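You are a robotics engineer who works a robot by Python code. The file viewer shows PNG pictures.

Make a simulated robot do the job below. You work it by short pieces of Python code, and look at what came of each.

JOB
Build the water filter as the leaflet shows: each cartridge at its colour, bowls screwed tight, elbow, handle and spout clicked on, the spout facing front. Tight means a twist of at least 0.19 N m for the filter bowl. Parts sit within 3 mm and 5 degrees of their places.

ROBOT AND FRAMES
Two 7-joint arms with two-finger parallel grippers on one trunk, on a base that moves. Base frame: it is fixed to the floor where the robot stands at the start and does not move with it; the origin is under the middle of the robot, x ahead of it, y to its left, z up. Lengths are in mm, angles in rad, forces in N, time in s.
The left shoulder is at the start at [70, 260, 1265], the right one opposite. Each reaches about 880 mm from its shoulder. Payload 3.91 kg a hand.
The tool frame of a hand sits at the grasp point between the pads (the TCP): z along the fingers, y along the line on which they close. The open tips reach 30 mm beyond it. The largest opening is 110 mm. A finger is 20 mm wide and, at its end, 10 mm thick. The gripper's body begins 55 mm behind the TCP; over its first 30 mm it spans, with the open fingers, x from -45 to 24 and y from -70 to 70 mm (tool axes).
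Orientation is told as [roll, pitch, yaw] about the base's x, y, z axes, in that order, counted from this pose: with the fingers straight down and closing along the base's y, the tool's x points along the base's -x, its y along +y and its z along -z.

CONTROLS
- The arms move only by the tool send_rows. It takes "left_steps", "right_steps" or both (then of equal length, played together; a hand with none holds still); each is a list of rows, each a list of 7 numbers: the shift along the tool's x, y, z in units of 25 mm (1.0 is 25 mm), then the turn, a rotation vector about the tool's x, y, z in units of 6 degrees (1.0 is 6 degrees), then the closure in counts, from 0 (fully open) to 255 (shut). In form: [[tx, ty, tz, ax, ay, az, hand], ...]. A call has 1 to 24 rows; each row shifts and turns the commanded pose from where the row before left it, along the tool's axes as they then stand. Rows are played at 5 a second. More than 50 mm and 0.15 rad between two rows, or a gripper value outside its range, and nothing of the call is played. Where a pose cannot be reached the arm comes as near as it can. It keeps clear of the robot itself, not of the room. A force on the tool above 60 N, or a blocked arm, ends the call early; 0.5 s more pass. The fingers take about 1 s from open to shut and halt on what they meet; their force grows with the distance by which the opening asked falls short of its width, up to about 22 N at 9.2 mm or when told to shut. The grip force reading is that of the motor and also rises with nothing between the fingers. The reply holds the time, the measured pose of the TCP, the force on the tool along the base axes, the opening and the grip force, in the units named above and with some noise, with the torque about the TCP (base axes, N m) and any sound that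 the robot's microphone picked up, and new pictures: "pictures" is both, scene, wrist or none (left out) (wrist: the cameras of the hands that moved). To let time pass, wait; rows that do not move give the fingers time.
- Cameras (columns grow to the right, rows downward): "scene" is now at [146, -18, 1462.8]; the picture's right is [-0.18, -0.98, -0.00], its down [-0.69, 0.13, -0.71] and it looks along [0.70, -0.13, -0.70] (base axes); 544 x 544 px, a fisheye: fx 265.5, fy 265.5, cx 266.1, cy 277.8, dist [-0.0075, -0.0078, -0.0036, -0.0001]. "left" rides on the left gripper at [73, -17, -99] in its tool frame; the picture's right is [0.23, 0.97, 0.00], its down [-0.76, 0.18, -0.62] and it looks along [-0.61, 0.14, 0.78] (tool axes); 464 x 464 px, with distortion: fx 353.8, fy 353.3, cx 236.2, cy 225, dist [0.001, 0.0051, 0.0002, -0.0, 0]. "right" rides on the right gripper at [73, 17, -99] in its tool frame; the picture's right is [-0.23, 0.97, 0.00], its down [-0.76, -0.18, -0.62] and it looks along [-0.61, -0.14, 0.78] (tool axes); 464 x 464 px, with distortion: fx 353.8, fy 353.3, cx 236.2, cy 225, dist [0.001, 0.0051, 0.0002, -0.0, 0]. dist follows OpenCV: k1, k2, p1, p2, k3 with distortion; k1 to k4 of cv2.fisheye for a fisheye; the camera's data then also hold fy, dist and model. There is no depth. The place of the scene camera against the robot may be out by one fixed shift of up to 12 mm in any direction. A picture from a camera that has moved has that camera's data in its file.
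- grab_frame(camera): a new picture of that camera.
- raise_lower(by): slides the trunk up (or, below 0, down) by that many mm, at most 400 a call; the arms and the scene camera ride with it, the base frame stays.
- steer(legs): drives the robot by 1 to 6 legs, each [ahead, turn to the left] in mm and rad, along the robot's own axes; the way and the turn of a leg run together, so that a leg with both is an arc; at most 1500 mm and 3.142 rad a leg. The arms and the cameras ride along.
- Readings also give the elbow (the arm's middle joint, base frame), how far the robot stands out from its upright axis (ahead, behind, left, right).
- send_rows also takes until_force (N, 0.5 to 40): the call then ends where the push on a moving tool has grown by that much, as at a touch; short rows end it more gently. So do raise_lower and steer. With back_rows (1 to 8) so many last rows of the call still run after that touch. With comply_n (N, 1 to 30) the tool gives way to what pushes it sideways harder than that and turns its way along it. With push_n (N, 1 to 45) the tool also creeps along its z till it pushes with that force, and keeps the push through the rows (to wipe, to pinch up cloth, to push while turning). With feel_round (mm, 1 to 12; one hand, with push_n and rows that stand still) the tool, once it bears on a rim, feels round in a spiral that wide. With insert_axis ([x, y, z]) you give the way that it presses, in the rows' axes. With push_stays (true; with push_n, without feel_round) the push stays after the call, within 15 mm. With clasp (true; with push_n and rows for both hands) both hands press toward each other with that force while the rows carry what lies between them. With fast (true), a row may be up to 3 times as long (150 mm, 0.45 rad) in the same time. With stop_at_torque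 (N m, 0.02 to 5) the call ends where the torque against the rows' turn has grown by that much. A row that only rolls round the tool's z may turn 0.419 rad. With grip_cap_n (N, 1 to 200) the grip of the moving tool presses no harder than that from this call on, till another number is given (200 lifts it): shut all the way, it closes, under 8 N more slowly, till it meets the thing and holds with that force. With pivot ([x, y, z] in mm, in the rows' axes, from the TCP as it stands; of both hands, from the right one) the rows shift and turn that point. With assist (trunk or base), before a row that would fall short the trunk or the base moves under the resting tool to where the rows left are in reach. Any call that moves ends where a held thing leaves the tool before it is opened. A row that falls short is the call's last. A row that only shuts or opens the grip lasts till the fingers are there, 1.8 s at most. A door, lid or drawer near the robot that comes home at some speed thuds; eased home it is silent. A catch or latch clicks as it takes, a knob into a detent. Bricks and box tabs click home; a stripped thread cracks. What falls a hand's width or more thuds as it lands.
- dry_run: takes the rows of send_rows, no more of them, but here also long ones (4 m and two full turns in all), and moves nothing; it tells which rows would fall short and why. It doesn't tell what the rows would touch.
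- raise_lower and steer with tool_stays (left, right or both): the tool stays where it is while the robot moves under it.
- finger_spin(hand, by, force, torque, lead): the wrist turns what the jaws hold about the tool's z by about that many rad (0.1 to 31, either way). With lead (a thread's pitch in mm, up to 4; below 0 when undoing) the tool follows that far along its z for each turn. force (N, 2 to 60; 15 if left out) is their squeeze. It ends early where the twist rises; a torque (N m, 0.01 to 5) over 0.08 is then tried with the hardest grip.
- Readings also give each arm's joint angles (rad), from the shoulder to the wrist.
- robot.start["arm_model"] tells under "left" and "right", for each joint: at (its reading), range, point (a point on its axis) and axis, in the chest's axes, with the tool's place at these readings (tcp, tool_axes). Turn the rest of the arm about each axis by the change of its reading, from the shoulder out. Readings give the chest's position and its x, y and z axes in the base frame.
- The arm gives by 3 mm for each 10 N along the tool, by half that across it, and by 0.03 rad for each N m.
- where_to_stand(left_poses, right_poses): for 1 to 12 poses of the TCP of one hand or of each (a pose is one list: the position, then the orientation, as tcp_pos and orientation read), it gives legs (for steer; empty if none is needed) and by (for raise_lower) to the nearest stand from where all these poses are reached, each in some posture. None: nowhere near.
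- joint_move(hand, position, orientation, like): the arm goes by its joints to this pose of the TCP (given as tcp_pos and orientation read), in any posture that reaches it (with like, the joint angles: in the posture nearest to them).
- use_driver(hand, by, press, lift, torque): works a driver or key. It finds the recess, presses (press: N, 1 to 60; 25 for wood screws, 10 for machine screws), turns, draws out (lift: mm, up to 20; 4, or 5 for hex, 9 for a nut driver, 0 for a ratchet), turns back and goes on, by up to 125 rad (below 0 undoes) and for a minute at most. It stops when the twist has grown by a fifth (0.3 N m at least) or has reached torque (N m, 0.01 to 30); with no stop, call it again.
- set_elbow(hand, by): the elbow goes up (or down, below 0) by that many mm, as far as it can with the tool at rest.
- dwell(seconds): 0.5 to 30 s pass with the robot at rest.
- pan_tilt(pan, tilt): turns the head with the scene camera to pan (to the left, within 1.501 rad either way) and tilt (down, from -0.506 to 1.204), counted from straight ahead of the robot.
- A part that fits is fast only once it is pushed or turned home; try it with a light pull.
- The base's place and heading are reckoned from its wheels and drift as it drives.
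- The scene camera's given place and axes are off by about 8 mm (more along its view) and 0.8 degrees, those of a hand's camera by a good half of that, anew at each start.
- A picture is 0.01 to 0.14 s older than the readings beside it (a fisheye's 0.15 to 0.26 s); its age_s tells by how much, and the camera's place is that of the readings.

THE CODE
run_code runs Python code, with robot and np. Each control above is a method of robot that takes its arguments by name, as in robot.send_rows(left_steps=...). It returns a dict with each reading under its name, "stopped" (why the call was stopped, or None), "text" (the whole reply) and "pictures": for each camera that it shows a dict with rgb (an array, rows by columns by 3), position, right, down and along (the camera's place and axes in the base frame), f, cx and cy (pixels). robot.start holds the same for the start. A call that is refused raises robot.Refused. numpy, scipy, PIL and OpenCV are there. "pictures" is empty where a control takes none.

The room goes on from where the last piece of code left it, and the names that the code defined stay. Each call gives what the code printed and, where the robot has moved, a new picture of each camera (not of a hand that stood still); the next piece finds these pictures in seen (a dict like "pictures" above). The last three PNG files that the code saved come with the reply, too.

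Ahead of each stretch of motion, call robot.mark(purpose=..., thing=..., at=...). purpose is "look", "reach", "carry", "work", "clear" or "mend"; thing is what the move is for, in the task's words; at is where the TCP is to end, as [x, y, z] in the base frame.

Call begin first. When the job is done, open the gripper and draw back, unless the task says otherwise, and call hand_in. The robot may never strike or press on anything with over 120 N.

Request:
begin()

```text
The code runs in /workdir/runs/start0.
clock: 0.0
left_tcp_pos: [593.1, 222.0, 1168.9]
left_orientation: [0.0, 0.0, 0.0]
left_force: [-0.6, 0.4, 0.0]
left_moment: [-0.02, -0.02, -0.01]
left_width: 110.0
left_grip_force: 0.0
left_joint angles: [2.082, 0.351, -1.981, 1.367, -1.459, 0.511, 2.515]
left_elbow: [396.2, 363.5, 1434.7]
right_tcp_pos: [362.6, -526.5, 1207.7]
right_orientation: [0.001, 0.0, 0.001]
right_force: [0.1, -0.1, 0.5]
right_moment: [0.05, 0.01, 0.0]
right_width: 110.3
right_grip_force: 0.1
right_joint angles: [-0.058, 2.405, -0.11, 2.007, -0.991, 0.661, 2.189]
right_elbow: [116.7, -514.0, 1542.9]
trunk travel left (down, up): [-775.0, 165.0]
robot x, y, heading: [1.2, -1.8, 0.001]
stands out: [646.0, 284.0, 444.0, 597.0]
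chest position: [1.3, -0.5, 1264.3]
chest axes: [[1.0, 0.0, -0.0002], [0.0, 1.0, 0.0001], [0.0002, -0.0001, 1.0]]
head pan, tilt: [-0.183, 0.782]
at 0 s; pictures: scene, right, left
```

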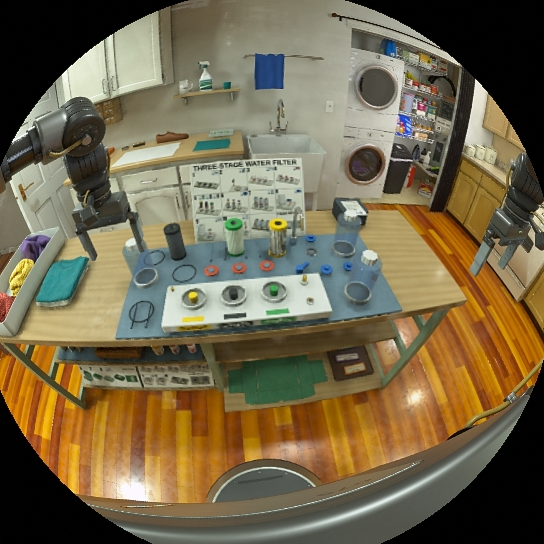

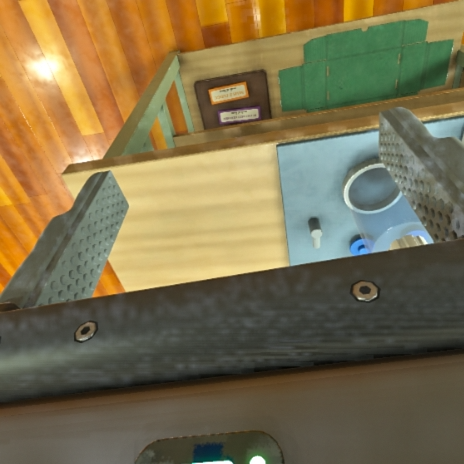

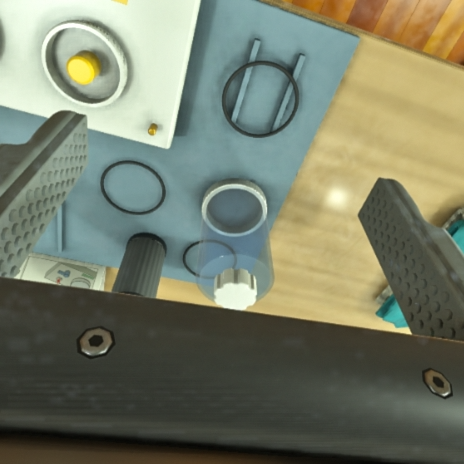

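```python
from PIL import Image
import cv2, json
print(robot.start.keys())
for k,v in robot.start['pictures'].items():
    print(k,{a:(b if a!='rgb' else b.shape) for a,b in v.items()})
print(robot.start['arm_model'])
def crop(p,box,s,name):
    im=Image.fromarray(p['rgb'] if isinstance(p,dict) else p).crop(box)
    im=im.resize((int(im.width*s),int(im.height*s)),Image.BICUBIC); im.save(name)
S0=robot.start['pictures']['scene']
crop(S0,(180,150,320,250),8,'a.png')
crop(S0,(105,195,265,345),7,'b.png')
crop(S0,(245,190,405,340),7,'c.png')
```

```text
dict_keys(['stopped', 'text', 'clock', 'left_tcp_pos', 'left_orientation', 'left_force', 'left_moment', 'left_width', 'left_grip_force', 'left_joint angles', 'left_elbow', 'right_tcp_pos', 'right_orientation', 'right_force', 'right_moment', 'right_width', 'right_grip_force', 'right_joint angles', 'right_elbow', 'trunk travel left (down, up)', 'robot x, y, heading', 'stands out', 'chest position', 'chest axes', 'head pan, tilt', 'pictures', 'arm_model'])
scene {'position': array([ 146. ,  -18. , 1462.8]), 'right': array([-1.829e-01, -9.831e-01, -1.000e-04]), 'down': array([-0.6926,  0.1289, -0.7097]), 'along': array([ 0.6978, -0.1297, -0.7045]), 'f': 265.5, 'cx': 266.1, 'cy': 277.8, 'fy': 265.5, 'dist': array([-0.0075, -0.0078, -0.0036, -0.0001]), 'model': 'fisheye', 'age_s': 0.238, 'rgb': (544, 544, 3)}
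right {'position': array([ 287.6, -509.9, 1307.8]), 'right': array([ 2.274e-01,  9.738e-01, -2.000e-04]), 'down': array([ 0.7623, -0.1779,  0.6222]), 'along': array([ 0.6059, -0.1416, -0.7828]), 'f': 353.8, 'cx': 236.2, 'cy': 225.0, 'fy': 353.3, 'dist': array([ 0.001 ,  0.0051,  0.0002, -0.    ,  0.    ]), 'model': 'radial', 'age_s': 0.038, 'rgb': (464, 464, 3)}
left {'position': array([ 520.3,  205.7, 1267.4]), 'right': array([-0.2275,  0.9737, -0.0017]), 'down': array([0.7607, 0.1789, 0.624 ]), 'along': array([ 0.6079,  0.1406, -0.7814]), 'f': 353.8, 'cx': 236.2, 'cy': 225.0, 'fy': 353.3, 'dist': array([ 0.001 ,  0.0051,  0.0002, -0.    ,  0.    ]), 'model': 'radial', 'age_s': 0.042, 'rgb': (464, 464, 3)}
{'left': {'at': [2.082, 0.35064, -1.9813, 1.36572, -1.45997, 0.51121, 2.51467], 'range': [[-1.15192, 2.96706], [-0.40143, 2.56563], [-2.56563, 2.56563], [0.03491, 2.51327], [-1.46608, 1.46608], [-2.00713, 2.00713], [-3.00197, 3.00197]], 'point': [[69.8, 188.0, 0.1], [69.8, 260.3, 0.1], [162.8, 299.3, 52.2], [394.3, 363.6, 167.9], [561.7, 200.1, 160.8], [592.4, 222.3, 93.1], [592.4, 222.3, 38.1]], 'axis': [[0.0, -1.0, 0.0001], [-0.4893, 0.0001, 0.8721], [-0.819, -0.3436, -0.4595], [0.3291, 0.3747, -0.8668], [-0.7062, -0.5117, -0.4893], [-0.5866, 0.8098, -0.0003], [-0.0002, 0.0002, 1.0]], 'slides': [False, False, False, False, False, False, False], 'tcp': [592.5, 222.3, -96.9], 'tool_axes': [[-1.0, 0.0, -0.0002], [0.0, 1.0, -0.0002], [0.0002, -0.0002, -1.0]]}, 'right': {'at': [-0.05794, 2.40506, -0.10978, 2.00783, -0.99135, 0.662, 2.18899], 'range': [[-1.15192, 2.96706], [-0.40143, 2.56563], [-2.56563, 2.56563], [0.03491, 2.51327], [-1.46608, 1.46608], [-2.00713, 2.00713], [-3.00197, 3.00197]], 'point': [[69.8, -187.6, 0.1], [69.8, -260.0, 0.1], [74.7, -336.2, 84.1], [116.6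, -516.6, 275.9], [334.4, -487.7, 194.8], [362.0, -526.5, 133.7], [362.0, -526.5, 78.7]], 'axis': [[0.0, -1.0, 0.0001], [-0.9983, 0.0, 0.0578], [0.0428, -0.6716, 0.7397], [0.148, 0.7364, 0.6601], [0.457, -0.6429, 0.6147], [0.8149, 0.5796, 0.0002], [0.0002, 0.0001, -1.0]], 'slides': [False, False, False, False, False, False, False], 'tcp': [362.0, -526.5, -56.3], 'tool_axes': [[-1.0, 0.0, -0.0002], [0.0, 1.0, 0.0001], [0.0002, 0.0001, -1.0]]}}
at 0 s; pictures: a.png, b.png, c.png
```

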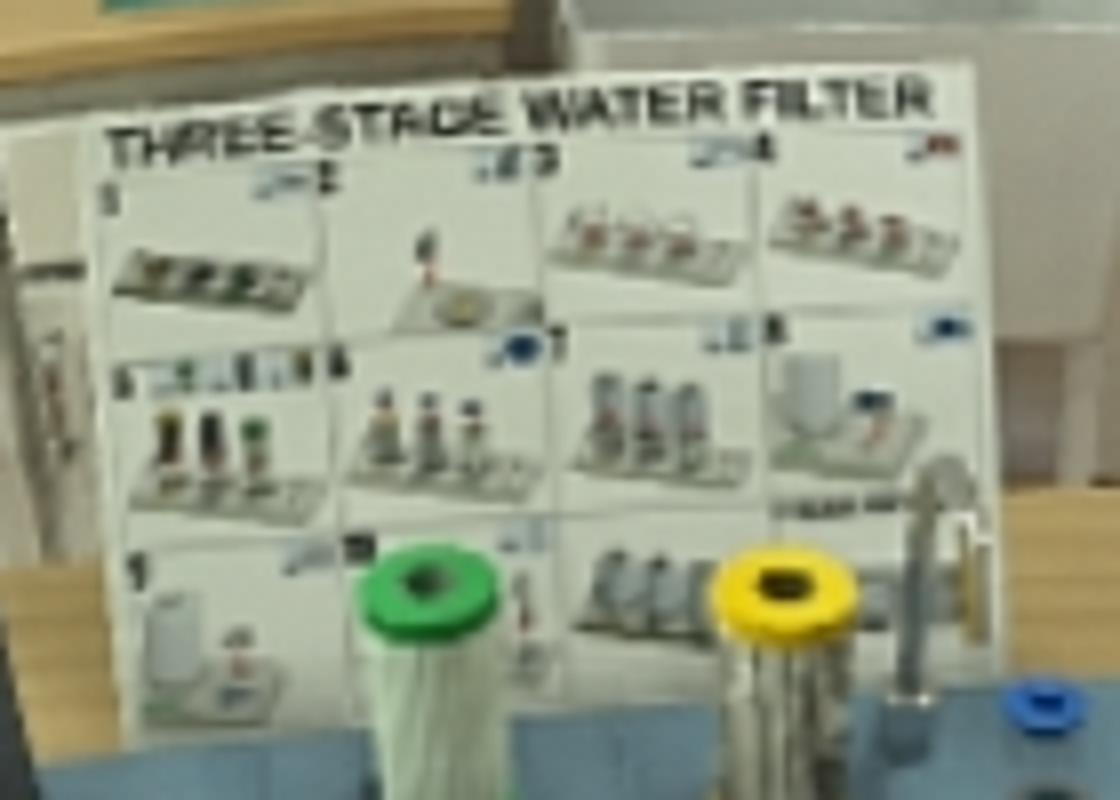

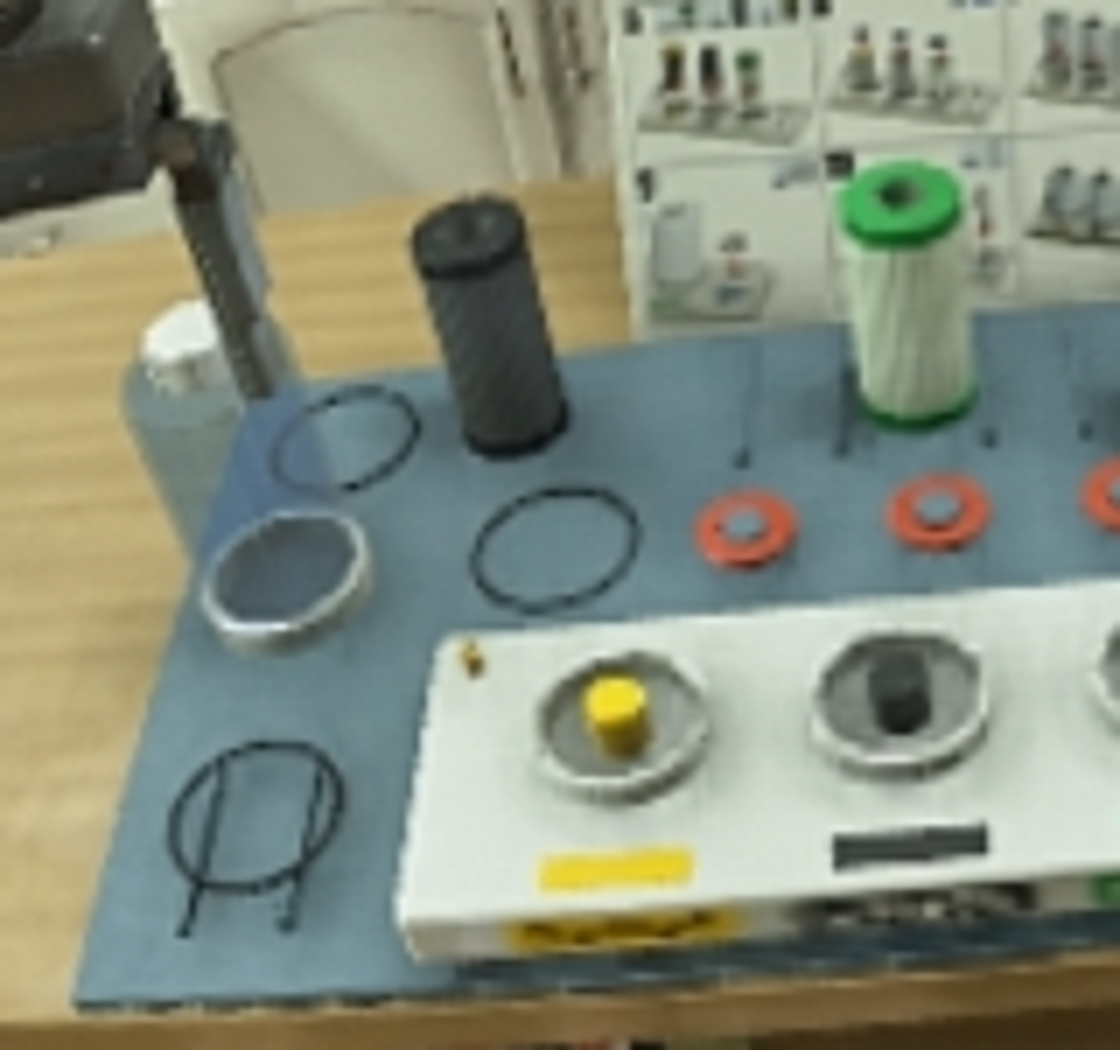

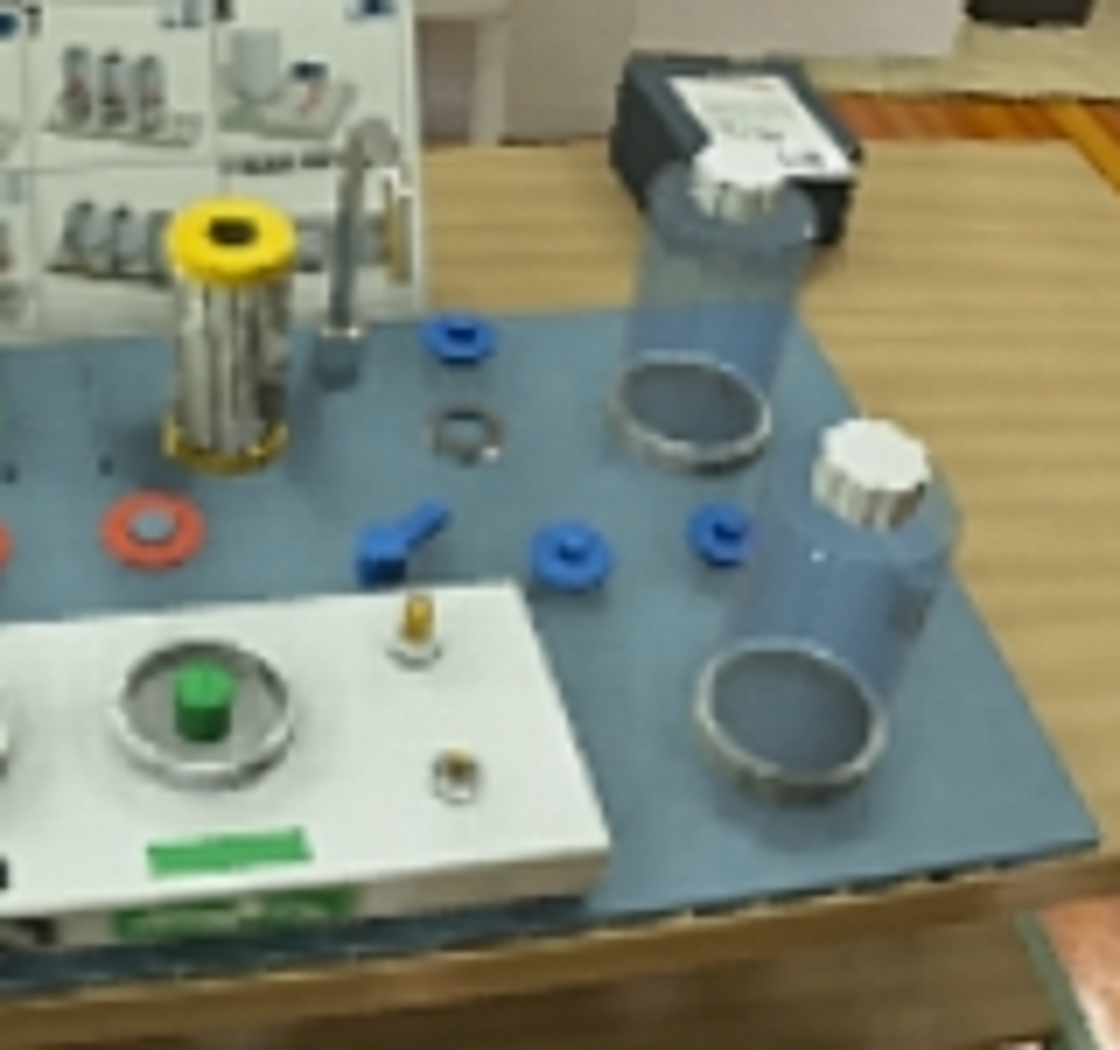

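```python
from scipy.spatial.transform import Rotation as Rot
import time
np.set_printoptions(precision=2,suppress=True,linewidth=160)
def KD(p):
    return np.array([[p['f'],0,p['cx']],[0,p['fy'],p['cy']],[0,0,1.]]),np.array(p['dist'],float)
def Rc(p): return np.stack([p['right'],p['down'],p['along']],1)
def ray(p,uv):
    K,D=KD(p); pt=np.array(uv,float).reshape(-1,1,2)
    n=(cv2.fisheye.undistortPoints(pt,K,D) if p['model']=='fisheye' else cv2.undistortPoints(pt,K,D)).reshape(-1,2)
    d=np.c_[n,np.ones(len(n))]@Rc(p).T
    d/=np.linalg.norm(d,axis=1,keepdims=True)
    return d[0] if np.ndim(uv)==1 else d
def proj(p,X):
    K,D=KD(p); Xc=(np.array(X,float).reshape(-1,3)-p['position'])@Rc(p)
    if p['model']=='fisheye':
        r=np.hypot(Xc[:,0],Xc[:,1]); th=np.arctan2(r,Xc[:,2]); td=th*(1+D[0]*th**2+D[1]*th**4+D[2]*th**6+D[3]*th**8)
        s=td/np.maximum(r,1e-9); u=np.c_[K[0,0]*Xc[:,0]*s+K[0,2],K[1,1]*Xc[:,1]*s+K[1,2]]
    else:
        x=Xc[:,0]/Xc[:,2]; y=Xc[:,1]/Xc[:,2]; r2=x*x+y*y; k=1+D[0]*r2+D[1]*r2**2+D[4]*r2**3
        xd=x*k+2*D[2]*x*y+D[3]*(r2+2*x*x); yd=y*k+D[2]*(r2+2*y*y)+2*D[3]*x*y
        u=np.c_[K[0,0]*xd+K[0,2],K[1,1]*yd+K[1,2]]
    return u[0] if np.ndim(X)==1 else u
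def onz(p,uv,z):
    d=ray(p,uv); t=(z-p['position'][2])/d[...,2]
    return p['position']+d*np.asarray(t)[...,None]
def tri(obs):
    A=np.zeros((3,3)); b=np.zeros(3); rs=[]
    for p,uv in obs:
        d=ray(p,uv); M=np.eye(3)-np.outer(d,d); A+=M; b+=M@p['position']; rs.append((M,p['position']))
    X=np.linalg.solve(A,b)
    return X,[round(float(np.linalg.norm(M@(X-o))),1) for M,o in rs]
def grab(cam,n=8):
    ims=[]
    for i in range(n):
        r=robot.grab_frame(camera=cam)
        p=r['pictures'][cam] if 'pictures' in r else r
        ims.append(p['rgb'].astype(np.float32))
    p=dict(p); p['rgb']=np.clip(np.mean(ims,0)+.5,0,255).astype(np.uint8); return p
r=robot.grab_frame(camera='scene'); print(r.keys()); print(r['text'])
S0=grab('scene',16); L0=grab('left'); R0=grab('right')
print(robot.grab_frame(camera='scene').get('clock'))
crop(S0,(180,150,320,250),8,'a.png')
crop(L0,(0,0,400,330),3,'b.png')
crop(R0,(260,100,464,300),5,'c.png')
```

```text
dict_keys(['stopped', 'text', 'taken', 'pictures'])
taken
None
at 0 s; pictures: a.png, b.png, c.png
```

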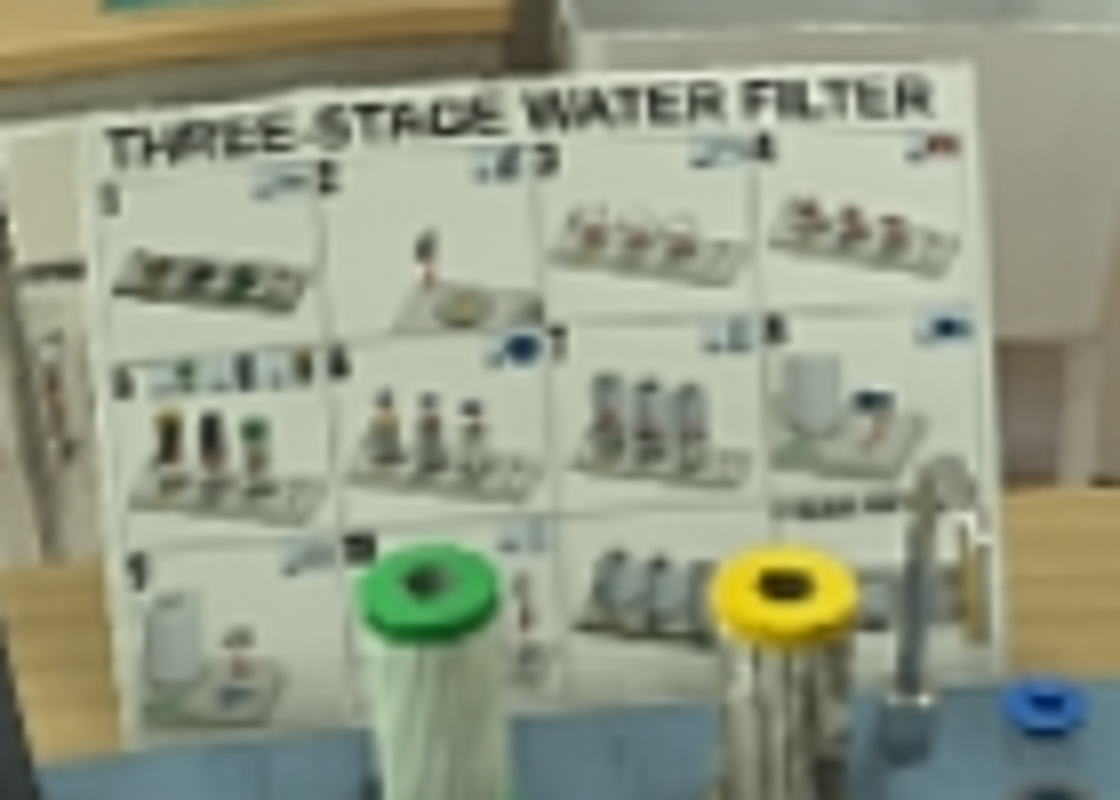

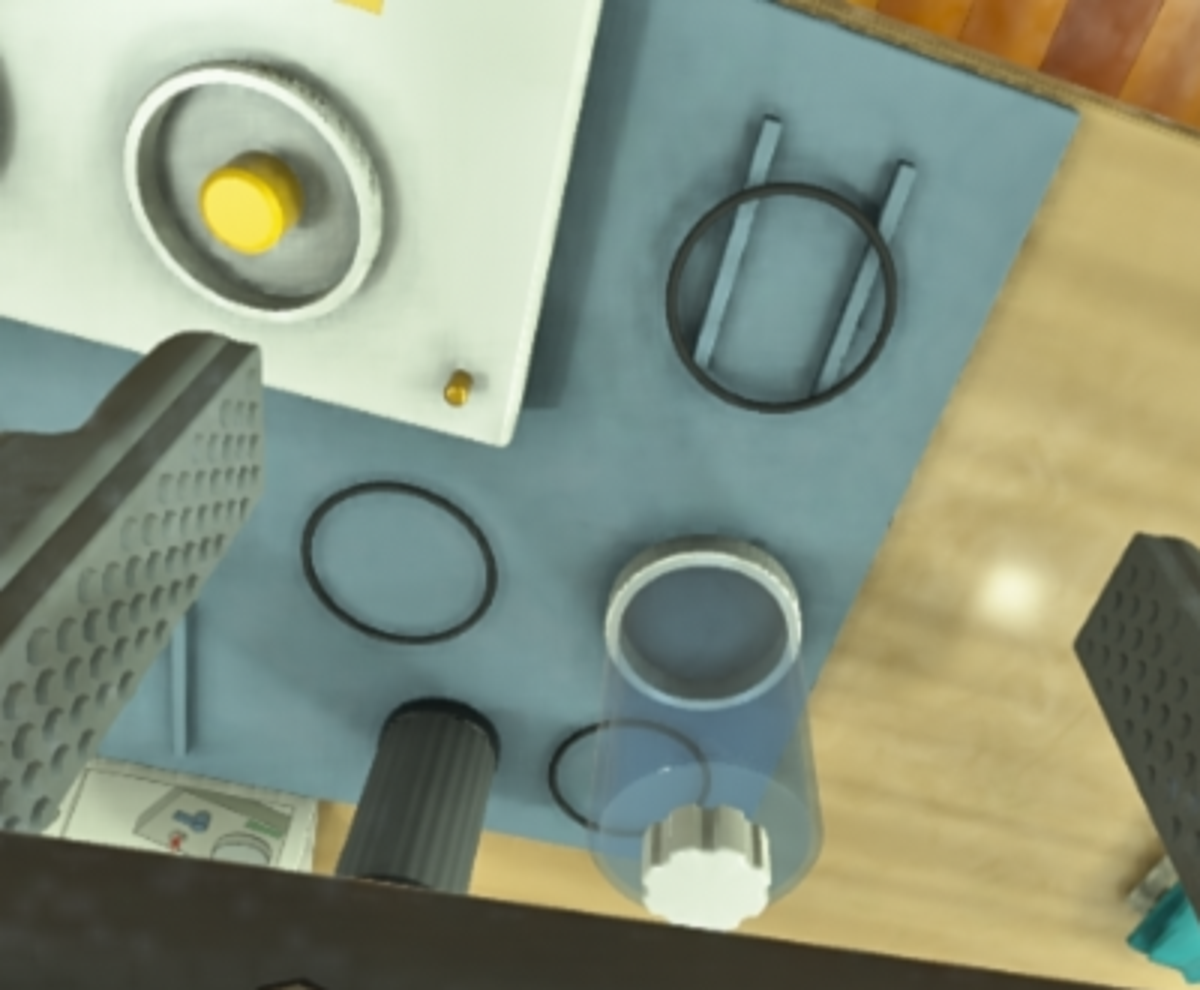

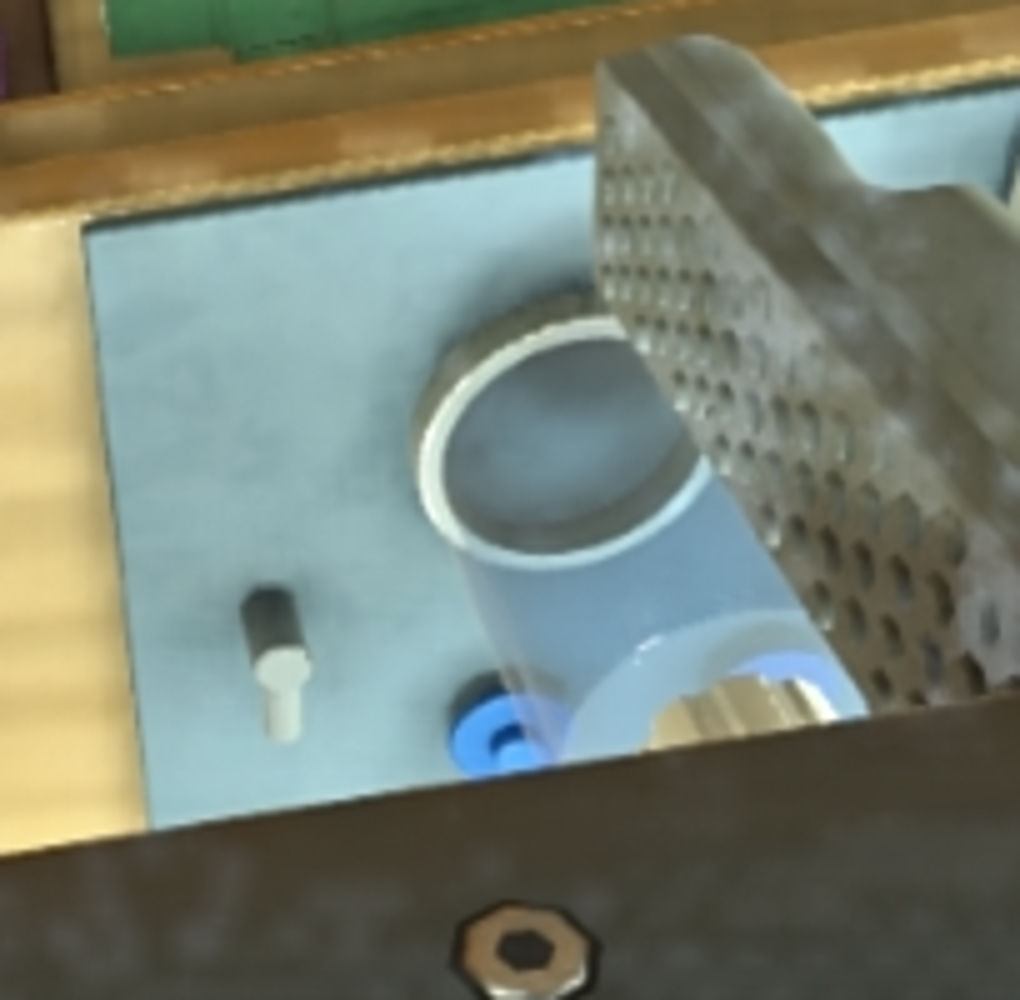

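```python
def cp(o,s): return lambda x,y:(o[0]+(x+.5)/s-.5,o[1]+(y+.5)/s-.5)
sa=cp((180,150),8); sb=cp((105,195),7); sc=cp((245,190),7); lb=cp((0,0),3); rc=cp((260,100),5)
for n,o in dict(matFL=[(S0,sb(77,1000)),(L0,lb(1078,113))],yel=[(S0,sb(615,700)),(L0,lb(243,208))],or2=[(S0,sb(555,549)),(L0,lb(399,561))],
  or1=[(S0,sb(256,816)),(L0,lb(781,297))],or3=[(S0,sb(345,438)),(L0,lb(629,777))],knobL=[(S0,sb(185,332)),(L0,lb(706,888))],
  baseBL=[(S0,sb(443,638)),(L0,lb(508,446))],nip=[(S0,sb(470,650)),(L0,lb(455,396))],sockY=[(S0,sb(623,720)),(L0,lb(252,193))],
  matFR=[(S0,sc(1098,835)),(R0,rc(85,232))],bowlR=[(S0,sc(790,712)),(R0,rc(572,442))],cap=[(S0,sc(722,530)),(R0,rc(505,738))]).items():
    print(n,*tri(o))
def ortho(p,z,x0,x1,y0,y1,s,name=None,grid=50):
    xs=x1-np.arange(int((x1-x0)*s))/s; ys=y1-np.arange(int((y1-y0)*s))/s
    Y,X=np.meshgrid(ys,xs); P=np.c_[X.ravel(),Y.ravel(),np.full(X.size,z)]
    u=proj(p,P).reshape(X.shape+(2,)).astype(np.float32)
    im=cv2.remap(p['rgb'],u[...,0],u[...,1],cv2.INTER_CUBIC)
    if grid:
        for x in np.arange(np.ceil(x0/grid)*grid,x1,grid):
            r=int((x1-x)*s); cv2.line(im,(0,r),(10,r),(255,0,0),1); cv2.putText(im,str(int(x)),(12,r+4),0,.4,(255,0,0),1)
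            for y in np.arange(np.ceil(y0/grid)*grid,y1,grid): cv2.drawMarker(im,(int((y1-y)*s),r),(255,0,0),0,5)
        for y in np.arange(np.ceil(y0/grid)*grid,y1,grid):
            c=int((y1-y)*s); cv2.line(im,(c,0),(c,10),(255,0,0),1); cv2.putText(im,str(int(y)),(c-12,22),0,.4,(255,0,0),1)
    if name: Image.fromarray(im).save(name)
    return im
_=ortho(S0,860,450,1150,-550,450,1.4,'a.png')
```

```text
matFL [563.61 338.78 881.68] [0.3, 0.3]
yel [635.24  92.68 941.72] [0.2, 0.2]
or2 [782.68 133.2  890.99] [0.2, 0.2]
or1 [638.22 258.57 896.92] [0.6, 0.6]
or3 [878.53 248.14 897.75] [0.8, 0.8]
knobL [ 776.58  264.23 1045.84] [0.3, 0.3]
baseBL [705.32 173.97 918.71] [0.1, 0.1]
nip [683.48 156.44 931.9 ] [0.6, 0.6]
sockY [634.06  91.7  931.07] [0.3, 0.3]
matFR [ 508.34 -504.67  880.25] [6.1, 6.1]
bowlR [ 596.95 -382.54  891.16] [6.0, 6.0]
cap [ 714.95 -400.82  885.74] [7.8, 7.8]
at 0 s; pictures: a.png
```

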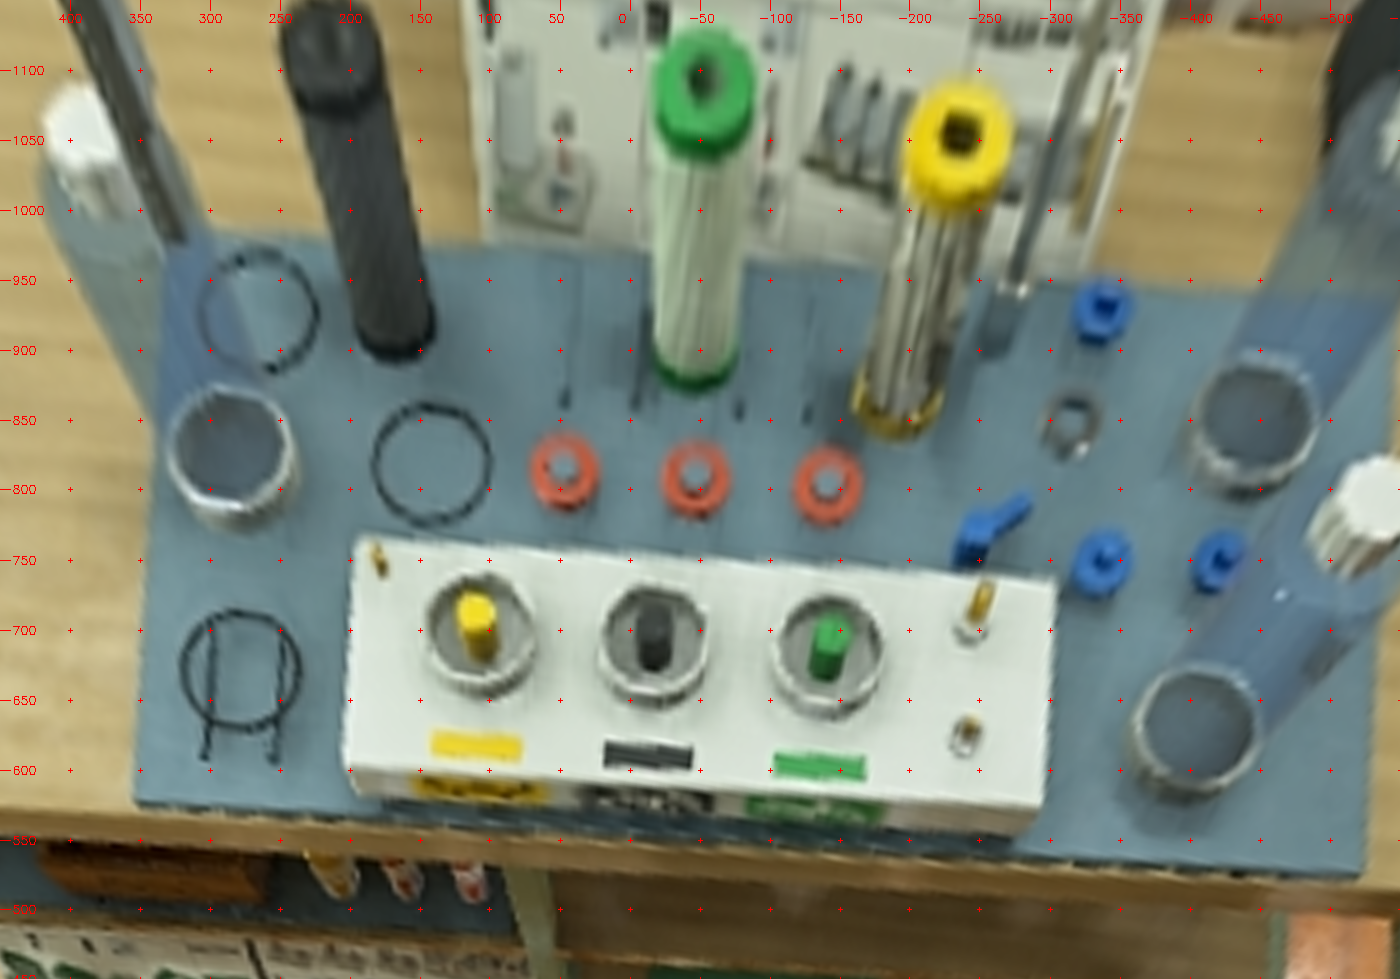

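```python
from scipy.optimize import least_squares
AM=robot.start['arm_model']
R0T=np.diag([-1.,1,-1])
def Rof(o): return Rot.from_euler('xyz',o).as_matrix()@R0T
def oof(R): return Rot.from_matrix(R@R0T.T).as_euler('xyz')
def fk(h,q,all=False):
    m=AM[h]; R=np.eye(3); t=np.zeros(3); pts=[]
    for i in range(7):
        a=np.array(m['axis'][i]); a=a/np.linalg.norm(a); p=np.array(m['point'][i])
        pts.append(R@p+t)
        Ri=Rot.from_rotvec(a*(q[i]-m['at'][i])).as_matrix()
        t=R@(p-Ri@p)+t; R=R@Ri
    P=R@np.array(m['tcp'])+t; T=R@np.array(m['tool_axes']).T
    return (P,T,pts) if all else (P,T)
for z in (150,250,350): print(onz(S0,(265,462),z), onz(S0,(300,403),z), onz(S0,(160,388),z))
print('table edge',onz(S0,sb(1100,950),877),onz(S0,sc(600,940),877))
for h in ('left','right'):
    q=np.array(AM[h]['at']); 
    best=0
    for q4 in np.linspace(.035,1,10):
        q[3]=q4; P,T,pts=fk(h,q,True); print(h,round(q4,2),np.linalg.norm(pts[5]-pts[1]).round(),end='; ')
    print()
print(robot.where_to_stand(left_poses=[[878,248,900,0,0,0],[638,258,900,0,0,0],[880,155,1000,0,0,0],[618,-135,930,0,0,0]],
   right_poses=[[870,-45,1000,0,0,0],[895,-330,900,0,0,0],[683,156,950,0,0,0],[680,-470,900,0,0,0],[597,-382,1040,0,0,0]])['text'])
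```

```text
[264.98 -34.83 150.  ] [ 533.88 -263.87  150.  ] [721.37 457.35 150.  ]
[255.92 -33.55 250.  ] [ 504.33 -245.15  250.  ] [677.54 421.14 250.  ]
[246.86 -32.26 350.  ] [ 474.78 -226.42  350.  ] [633.71 384.93 350.  ]
table edge [534.87 -78.47 877.  ] [ 518.17 -265.82  877.  ]
left 0.04 625.0; left 0.14 627.0; left 0.25 627.0; left 0.36 625.0; left 0.46 622.0; left 0.57 617.0; left 0.68 611.0; left 0.79 603.0; left 0.89 593.0; left 1.0 582.0; 
right 0.04 657.0; right 0.14 659.0; right 0.25 659.0; right 0.36 657.0; right 0.46 653.0; right 0.57 648.0; right 0.68 641.0; right 0.79 632.0; right 0.89 621.0; right 1.0 608.0; 
legs: None
by: None
at 0 s; pictures: scene
```

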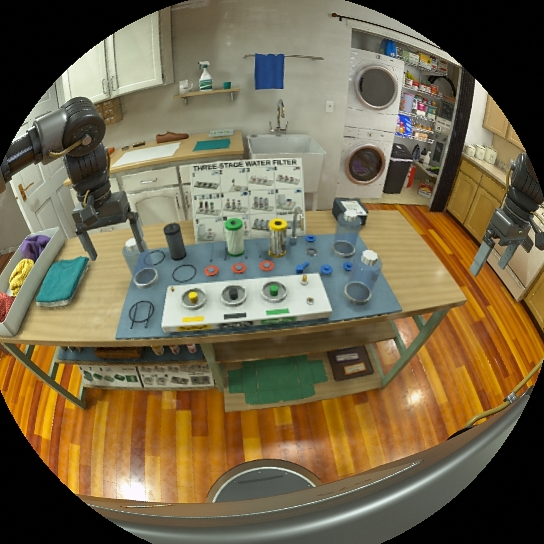

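```python
def ik(h,P,R,chest,q0=None,Rch=np.eye(3),tries=12,margin=0.03,seed=0):
    rg=np.array(AM[h]['range']); lo=rg[:,0]+margin; hi=rg[:,1]-margin
    Pc=Rch.T@(np.array(P,float)-chest); Rr=Rch.T@R
    rs=np.random.RandomState(seed); best=None
    def res(q):
        p,T=fk(h,q); return np.r_[(p-Pc),300*Rot.from_matrix(T@Rr.T).as_rotvec()]
    for k in range(tries):
        q=np.clip(q0 if (k==0 and q0 is not None) else lo+(hi-lo)*rs.rand(7),lo+1e-4,hi-1e-4)
        s=least_squares(res,q,bounds=(lo,hi),max_nfev=40)
        e=np.linalg.norm(s.fun)
        if best is None or e<best[0]: best=(e,s.x)
        if e<1: break
    return best
tests=[('left',[878,248,900]),('left',[638,258,900]),('left',[880,155,1000]),('left',[618,-135,930]),('left',[634,92,1090]),('left',[776,264,1040]),
 ('right',[870,-45,1000]),('right',[895,-330,900]),('right',[683,156,950]),('right',[680,-470,900]),('right',[597,-382,1040]),('right',[620,-135,1200]),('right',[590,-225,950])]
t0=time.time()
for h,P in tests:
    kw={h+'_poses':[P+[0,0,0]]}
    w=robot.where_to_stand(**kw)
    print(h,P,w['legs'],w['by'],[round(ik(h,P,Rof([0,0,0]),np.array([220,0,cz]),np.array(AM[h]['at']),tries=4)[0]) for cz in (1264,1164,1064)])
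print(time.time()-t0)
```

```text
left [878, 248, 900] [[225.0, 0.0], [0.0, -0.262]] 0.0 [12, 0, 3]
left [638, 258, 900] [[75.0, 0.0]] 0.0 [0, 18, 23]
left [880, 155, 1000] [[225.0, 0.0], [0.0, -0.262]] 0.0 [13, 13, 0]
left [618, -135, 930] [[0.0, -1.107], [167.7, 0.0], [0.0, 1.107]] 0.0 [52, 73, 72]
left [634, 92, 1090] [[75.0, 0.0]] 0.0 [79, 66, 34]
left [776, 264, 1040] [[150.0, 0.0]] 0.0 [1, 1, 1]
right [870, -45, 1000] [[225.0, 0.0], [0.0, 0.262]] 0.0 [60, 69, 6]
right [895, -330, 900] [[225.0, 0.0], [0.0, 0.262]] -100.0 [129, 85, 66]
right [683, 156, 950] [[0.0, 0.785], [212.1, 0.0], [0.0, -0.785]] 0.0 [332, 303, 176]
right [680, -470, 900] [[150.0, 0.0]] 0.0 [2, 3, 0]
right [597, -382, 1040] [] 0.0 [0, 5, 1]
right [620, -135, 1200] [[75.0, 0.0]] 0.0 [56, 66, 93]
right [590, -225, 950] [] 0.0 [55, 65, 1]
24.920795917510986
at 0 s; pictures: scene
```

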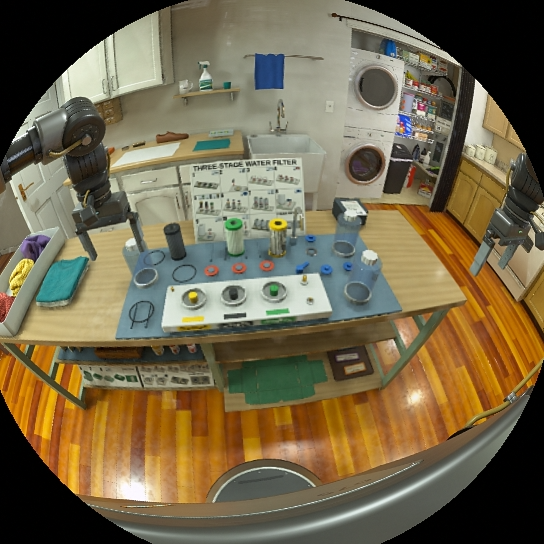

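```python
def _prep(h):
    m=AM[h]; A=np.array(m['axis']); A/=np.linalg.norm(A,axis=1,keepdims=True)
    Ks=[np.array([[0,-a[2],a[1]],[a[2],0,-a[0]],[-a[1],a[0],0]]) for a in A]
    return A,np.array(m['point']),Ks,[k@k for k in Ks],np.array(m['at']),np.array(m['tcp']),Rot.from_matrix(np.array(m['tool_axes']).T).as_matrix(),np.array(m['range'])
PM={h:_prep(h) for h in AM}
def fkb(h,Q):
    A,Pt,K,K2,at,tcp,T0,rg=PM[h]; n=len(Q)
    R=np.tile(np.eye(3),(n,1,1)); t=np.zeros((n,3)); ps=np.zeros((n,7,3)); ax=np.zeros((n,7,3))
    for i in range(7):
        ps[:,i]=R@Pt[i]+t; ax[:,i]=R@A[i]
        d=(Q[:,i]-at[i])[:,None,None]; Ri=np.eye(3)+np.sin(d)*K[i]+(1-np.cos(d))*K2[i]
        R=R@Ri; t=ps[:,i]-R@Pt[i]
    return R@tcp+t,R@T0,ps,ax
def ikb(h,P,R,chest,yaw=0,Q0=None,n=48,it=60,margin=0.04):
    rg=PM[h][7]; lo=rg[:,0]+margin; hi=rg[:,1]-margin
    Rch=Rot.from_euler('z',yaw).as_matrix(); Pc=Rch.T@(np.array(P,float)-chest); Rr=Rch.T@R
    Q=lo+(hi-lo)*np.random.RandomState(0).rand(n,7) if Q0 is None else np.clip(np.atleast_2d(np.array(Q0,float)),lo,hi)
    for k in range(it):
        p,T,ps,ax=fkb(h,Q)
        e=np.c_[Pc-p,300*Rot.from_matrix(Rr@T.transpose(0,2,1)).as_rotvec()]
        J=np.concatenate([np.cross(ax,p[:,None]-ps),300*ax],2).transpose(0,2,1)
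        lam=(30 if k<it*.6 else 8)**2
        for rep in range(2):
            dq=(J.transpose(0,2,1)@np.linalg.solve(J@J.transpose(0,2,1)+lam*np.eye(6),e[...,None]))[...,0]
            blk=((Q<=lo+1e-6)&(dq<0))|((Q>=hi-1e-6)&(dq>0)); J=J*(~blk)[:,None,:]
        dq*=np.minimum(1,.4/np.maximum(np.abs(dq).max(1),1e-9))[:,None]
        Q=np.clip(Q+dq,lo,hi)
    p,T,ps,ax=fkb(h,Q); e=np.linalg.norm(np.c_[Pc-p,300*Rot.from_matrix(Rr@T.transpose(0,2,1)).as_rotvec()],axis=1)
    return e,Q,ps@Rch.T+chest
t0=time.time()
for z in (-360,-260,-160,-60,40):
    print('left arm, z rel chest',z,' cols y=',list(range(600,-301,-100)))
    for x in range(700,299,-50):
        print(x,[int(ikb('left',[x,y,z],Rof([0,0,0]),np.zeros(3),n=24,it=40)[0].min()) for y in range(600,-301,-100)])
print(time.time()-t0)
```

```text
left arm, z rel chest -360  cols y= [600, 500, 400, 300, 200, 100, 0, -100, -200, -300]
700 [49, 4, 0, 0, 0, 0, 10, 84, 148, 212]
650 [2, 0, 0, 0, 0, 0, 0, 75, 128, 193]
600 [0, 0, 0, 0, 28, 15, 0, 50, 110, 165]
550 [0, 0, 0, 0, 45, 38, 10, 31, 92, 159]
500 [0, 0, 0, 0, 53, 13, 0, 13, 76, 145]
450 [0, 0, 0, 31, 32, 0, 0, 0, 62, 135]
400 [0, 0, 0, 23, 12, 0, 0, 0, 52, 131]
350 [0, 0, 0, 1, 0, 0, 0, 0, 52, 128]
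300 [0, 0, 0, 5, 1, 0, 0, 0, 53, 120]
left arm, z rel chest -260  cols y= [600, 500, 400, 300, 200, 100, 0, -100, -200, -300]
700 [31, 0, 0, 0, 0, 0, 0, 89, 136, 200]
650 [0, 0, 0, 0, 0, 15, 0, 59, 116, 180]
600 [0, 0, 0, 0, 22, 51, 23, 39, 97, 162]
550 [0, 0, 0, 0, 42, 25, 0, 18, 70, 147]
500 [0, 0, 8, 13, 43, 0, 0, 0, 64, 132]
450 [0, 0, 0, 34, 21, 0, 0, 0, 51, 125]
400 [0, 0, 0, 9, 0, 0, 0, 0, 47, 125]
350 [0, 0, 0, 2, 0, 0, 0, 0, 52, 128]
300 [0, 0, 11, 42, 41, 16, 0, 0, 62, 136]
left arm, z rel chest -160  cols y= [600, 500, 400, 300, 200, 100, 0, -100, -200, -300]
700 [26, 0, 0, 0, 0, 0, 0, 82, 132, 195]
650 [0, 0, 0, 0, 0, 10, 0, 53, 111, 175]
600 [0, 0, 0, 0, 17, 46, 17, 32, 92, 157]
550 [0, 0, 0, 0, 38, 20, 0, 13, 74, 141]
500 [0, 0, 5, 13, 42, 0, 0, 0, 58, 129]
450 [0, 0, 0, 32, 20, 0, 0, 0, 47, 125]
400 [0, 0, 0, 8, 0, 0, 0, 0, 44, 123]
350 [0, 0, 0, 8, 49, 0, 0, 0, 47, 126]
300 [0, 0, 18, 49, 89, 8, 0, 0, 56, 172]
left arm, z rel chest -60  cols y= [600, 500, 400, 300, 200, 100, 0, -100, -200, -300]
700 [35, 0, 0, 12, 10, 0, 9, 86, 143, 198]
650 [0, 16, 0, 0, 0, 10, 8, 56, 114, 177]
600 [3, 0, 0, 0, 0, 46, 21, 34, 94, 159]
550 [0, 0, 0, 0, 73, 26, 0, 15, 76, 143]
500 [0, 0, 4, 0, 45, 0, 0, 0, 60, 130]
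450 [0, 0, 0, 26, 28, 0, 0, 0, 48, 121]
400 [0, 0, 0, 17, 6, 0, 0, 0, 42, 122]
350 [0, 0, 0, 1, 0, 0, 0, 0, 40, 163]
300 [0, 0, 0, 34, 18, 0, 0, 0, 42, 150]
left arm, z rel chest 40  cols y= [600, 500, 400, 300, 200, 100, 0, -100, -200, -300]
700 [57, 21, 1, 17, 15, 0, 30, 101, 153, 212]
650 [20, 21, 46, 45, 30, 46, 12, 68, 121, 187]
600 [19, 17, 0, 0, 7, 41, 17, 38, 103, 169]
550 [0, 0, 0, 0, 0, 40, 5, 20, 90, 152]
500 [0, 0, 0, 0, 67, 74, 0, 8, 70, 138]
450 [0, 0, 0, 0, 42, 48, 0, 0, 56, 127]
400 [0, 0, 0, 0, 42, 0, 0, 0, 45, 130]
350 [0, 0, 0, 0, 7, 0, 0, 0, 36, 125]
300 [0, 0, 0, 8, 0, 0, 0, 0, 30, 117]
14.670433044433594
at 0 s; pictures: none, as the robot has not moved
```

```python
for P in ([550,200,-360],[550,100,-360],[450,300,-360],[400,100,-300],[600,100,-260],[400,-100,-300],[400,-20,-300],[400,200,-300]):
    print(P)
    for yw in (0,1.57,-1.57,3.14):
        e,Q,ps=ikb('left',P,Rof([0,0,yw]),np.zeros(3),n=150,it=80,margin=0.01)
        i=np.argsort(e); ok=Q[e<1]
        print('  ',yw,e[i[0]].round(1),len(ok),Q[i[0]],ps[i[0],3].round(), (ok.min(0),ok.max(0)) if len(ok) else '')
```

```text
[550, 200, -360]
   0 0.0 20 [ 1.79  0.28 -2.39  1.61 -0.8   0.19  2.89] [436. 343.  59.] (array([ 1.4 ,  0.2 , -2.56,  1.48, -1.46, -0.15,  2.61]), array([ 1.85,  0.43, -1.6 ,  1.63, -0.64,  0.23,  2.97]))
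   1.57 0.0 22 [ 1.81  0.26 -2.43  1.61 -0.77  0.2  -1.81] [436. 338.  64.] (array([ 1.4 ,  0.22, -2.52,  1.48, -1.46, -0.15, -2.1 ]), array([ 1.84,  0.43, -1.6 ,  1.62, -0.67,  0.22, -1.77]))
   -1.57 0.0 24 [ 1.68  0.36 -2.15  1.57 -1.03  0.1   1.21] [433. 369.  23.] (array([ 1.4 ,  0.22, -2.52,  1.48, -1.46, -0.15,  1.04]), array([ 1.84,  0.43, -1.6 ,  1.62, -0.68,  0.22,  1.38]))
   3.14 0.0 27 [ 1.41  0.43 -1.63  1.49 -1.44 -0.13 -0.52] [421. 391. -58.] (array([ 1.4 ,  0.2 , -2.56,  1.48, -1.46, -0.15, -0.53]), array([ 1.85,  0.43, -1.6 ,  1.63, -0.64,  0.23, -0.18]))
[550, 100, -360]
   0 0.0 19 [ 1.42  0.2  -1.65  1.36 -1.44 -0.12  2.73] [442. 304. -58.] (array([ 1.41,  0.11, -2.19,  1.36, -1.46, -0.14,  2.72]), array([ 1.69,  0.2 , -1.62,  1.48, -0.98,  0.18,  2.95]))
   1.57 0.0 21 [ 1.41  0.2  -1.62  1.36 -1.45 -0.14 -1.99] [442. 304. -62.] (array([ 1.41, -0.04, -2.55,  1.35, -1.46, -0.14, -1.99]), array([ 1.85,  0.2 , -1.62,  1.53, -0.59,  0.31, -1.56]))
   -1.57 0.0 20 [ 1.43  0.2  -1.67  1.37 -1.42 -0.11  1.17] [443. 304. -55.] (array([ 1.41, -0.02, -2.52,  1.36, -1.46, -0.14,  1.15]), array([ 1.84,  0.2 , -1.62,  1.53, -0.62,  0.3 ,  1.57]))
   3.14 0.0 25 [ 1.46  0.19 -1.72  1.38 -1.38 -0.08 -0.39] [444. 303. -47.] (array([ 1.41, -0.03, -2.55,  1.35, -1.46, -0.14, -0.42]), array([ 1.85,  0.2 , -1.62,  1.53, -0.59,  0.31,  0.01]))
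[450, 300, -360]
   0 0.0 19 [ 1.86  0.6  -2.47  2.01 -0.81 -0.07  2.85] [387. 457.  69.] (array([ 1.36,  0.55, -2.55,  1.97, -1.45, -0.21,  2.73]), array([ 1.9 ,  0.79, -1.61,  2.02, -0.73, -0.05,  2.87]))
   1.57 0.0 39 [ 1.37  0.79 -1.62  1.97 -1.45 -0.21 -1.98] [351. 508. -60.] (array([ 1.36, -0.39, -2.5 ,  1.97, -1.46, -0.21, -1.98]), array([ 1.9 ,  0.79,  2.56,  2.02,  0.8 , -0.04, -1.49]))
   -1.57 0.0 54 [ 1.88  0.58 -2.51  2.02 -0.77 -0.06  1.29] [389. 451.  75.] (array([ 1.36, -0.39, -2.51,  1.97, -1.46, -0.21,  1.16]), array([ 1.9 ,  0.79,  2.56,  2.02,  0.8 , -0.04,  1.65]))
   3.14 0.0 58 [ 1.56  0.77 -1.92  1.98 -1.24 -0.15 -0.38] [362. 502. -15.] (array([ 1.36, -0.39, -2.55,  1.97, -1.46, -0.21, -0.41]), array([ 1.9 ,  0.79,  2.56,  2.02,  0.8 , -0.04,  0.08]))
[400, 100, -300]
   0 0.0 13 [ 2.09 -0.05 -2.49  2.16 -0.53  0.03 -2.76] [409. 223. 167.] (array([ 1.58, -0.05, -2.49,  2.13, -1.44, -0.07, -2.85]), array([ 2.09,  0.26, -1.72,  2.16, -0.53,  0.03, -2.76]))
   1.57 0.0 21 [ 1.65  0.24 -1.81  2.13 -1.34 -0.05 -1.27] [444. 323.  22.] (array([ 1.57, -0.07, -2.51,  2.12, -1.46, -0.07, -1.28]), array([ 2.11,  0.26, -1.71,  2.16, -0.5 ,  0.03, -1.18]))
   -1.57 0.0 22 [ 1.6   0.26 -1.74  2.13 -1.41 -0.06  1.86] [444. 326.   5.] (array([ 1.57,  0.01, -2.4 ,  2.13, -1.45, -0.07,  1.86]), array([ 2.04,  0.26, -1.71,  2.15, -0.66,  0.02,  1.94]))
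   3.14 0.0 24 [ 1.61  0.25 -1.76  2.13 -1.39 -0.06  0.29] [444. 326.  10.] (array([ 1.57, -0.1 , -2.56,  2.12, -1.46, -0.07,  0.29]), array([ 2.13,  0.26, -1.71,  2.16, -0.44,  0.03,  0.39]))
[600, 100, -260]
   0 0.0 16 [ 1.73  0.12 -1.9   1.24 -1.33  0.25  2.69] [446. 276.  51.] (array([ 1.66,  0.06, -2.24,  1.19, -1.46,  0.14,  2.63]), array([ 1.89,  0.13, -1.74,  1.34, -1.  ,  0.45,  2.87]))
   1.57 0.0 23 [ 1.76  0.11 -1.97  1.26 -1.27  0.3  -1.99] [444. 273.  61.] (array([ 1.66, -0.04, -2.54,  1.19, -1.46,  0.14, -2.08]), array([ 2.01,  0.13, -1.74,  1.4 , -0.63,  0.57, -1.63]))
   -1.57 0.0 20 [ 1.91  0.04 -2.29  1.35 -0.94  0.47  1.33] [434. 253. 106.] (array([ 1.66,  0.01, -2.4 ,  1.19, -1.46,  0.14,  1.06]), array([ 1.95,  0.13, -1.74,  1.38, -0.81,  0.52,  1.41]))
   3.14 0.0 24 [ 1.66  0.13 -1.74  1.19 -1.46  0.14 -0.51] [448. 279.  29.] (array([ 1.66, -0.04, -2.53,  1.19, -1.46,  0.14, -0.51]), array([ 2.  ,  0.13, -1.74,  1.4 , -0.65,  0.57, -0.07]))
[400, -100, -300]
   0 0.0 16 [ 1.71 -0.29 -1.87  1.6  -1.23  0.12 -2.82] [421. 123.  40.] (array([ 1.57, -0.39, -2.17,  1.55, -1.45,  0.  , -2.89]), array([ 1.95, -0.27, -1.69,  1.67, -0.8 ,  0.29, -2.65]))
   1.57 0.0 22 [ 1.58 -0.27 -1.71  1.56 -1.43  0.01 -1.32] [427. 131.  -1.] (array([ 1.56, -0.39, -2.17,  1.55, -1.46, -0.  , -1.32]), array([ 1.95, -0.27, -1.69,  1.66, -0.8 ,  0.29, -1.08]))
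   -1.57 0.0 14 [ 1.57 -0.27 -1.69  1.55 -1.45  0.    1.82] [427. 131.  -4.] (array([ 1.57, -0.36, -2.1 ,  1.55, -1.45,  0.  ,  1.82]), array([ 1.9 , -0.27, -1.69,  1.65, -0.9 ,  0.26,  2.02]))
   3.14 0.0 18 [ 1.58 -0.27 -1.71  1.56 -1.43  0.01  0.25] [427. 131.  -1.] (array([ 1.56, -0.39, -2.17,  1.55, -1.46, -0.  ,  0.25]), array([ 1.96, -0.27, -1.69,  1.66, -0.79,  0.29,  0.49]))
[400, -20, -300]
   0 0.0 16 [ 2.08 -0.3  -2.36  1.91 -0.56  0.2  -2.6 ] [391. 128. 153.] (array([ 1.58, -0.39, -2.49,  1.83, -1.44, -0.03, -2.82]), array([ 2.17, -0.06, -1.7 ,  1.92, -0.35,  0.22, -2.54]))
   1.57 0.0 22 [ 1.57 -0.06 -1.69  1.83 -1.46 -0.03 -1.25] [446. 208.  -5.] (array([ 1.57, -0.34, -2.41,  1.83, -1.46, -0.03, -1.25]), array([ 2.12, -0.06, -1.69,  1.92, -0.47,  0.21, -1.01]))
   -1.57 0.0 15 [ 1.94 -0.19 -2.17  1.9  -0.83  0.15  2.03] [418. 163. 116.] (array([ 1.57, -0.34, -2.42,  1.83, -1.45, -0.03,  1.89]), array([ 2.12, -0.06, -1.69,  1.92, -0.46,  0.21,  2.14]))
   3.14 0.0 21 [ 1.69 -0.08 -1.85  1.86 -1.26  0.04  0.35] [443. 200.  38.] (array([ 1.57, -0.39, -2.49,  1.83, -1.46, -0.03,  0.31]), array([ 2.17, -0.06, -1.69,  1.92, -0.35,  0.22,  0.6 ]))
[400, 200, -300]
   0 0.0 11 [ 2.04  0.3  -2.48  2.26 -0.71 -0.06 -2.99] [409. 352. 145.] (array([ 1.99,  0.25, -2.56,  2.26, -0.82, -0.07, -2.99]), array([ 2.08,  0.35, -2.39,  2.26, -0.62, -0.06, -2.99]))
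   1.57 0.0 21 [ 1.88  0.44 -2.2   2.26 -1.02 -0.07 -1.43] [412. 398.  91.] (array([ 1.57,  0.25, -2.56,  2.25, -1.46, -0.09, -1.44]), array([ 2.08,  0.55, -1.72,  2.26, -0.62, -0.06, -1.42]))
   -1.57 0.0 23 [ 1.57  0.55 -1.72  2.26 -1.46 -0.09  1.7 ] [409. 431.  -4.] (array([ 1.57,  0.31, -2.45,  2.26, -1.46, -0.09,  1.7 ]), array([ 2.03,  0.55, -1.72,  2.26, -0.74, -0.07,  1.72]))
   3.14 0.0 24 [ 1.58  0.55 -1.73  2.25 -1.45 -0.09  0.13] [409. 431.  -2.] (array([ 1.57,  0.25, -2.56,  2.25, -1.46, -0.09,  0.13]), array([ 2.08,  0.55, -1.72,  2.26, -0.62, -0.06,  0.15]))
at 0 s; pictures: none, as the robot has not moved
```

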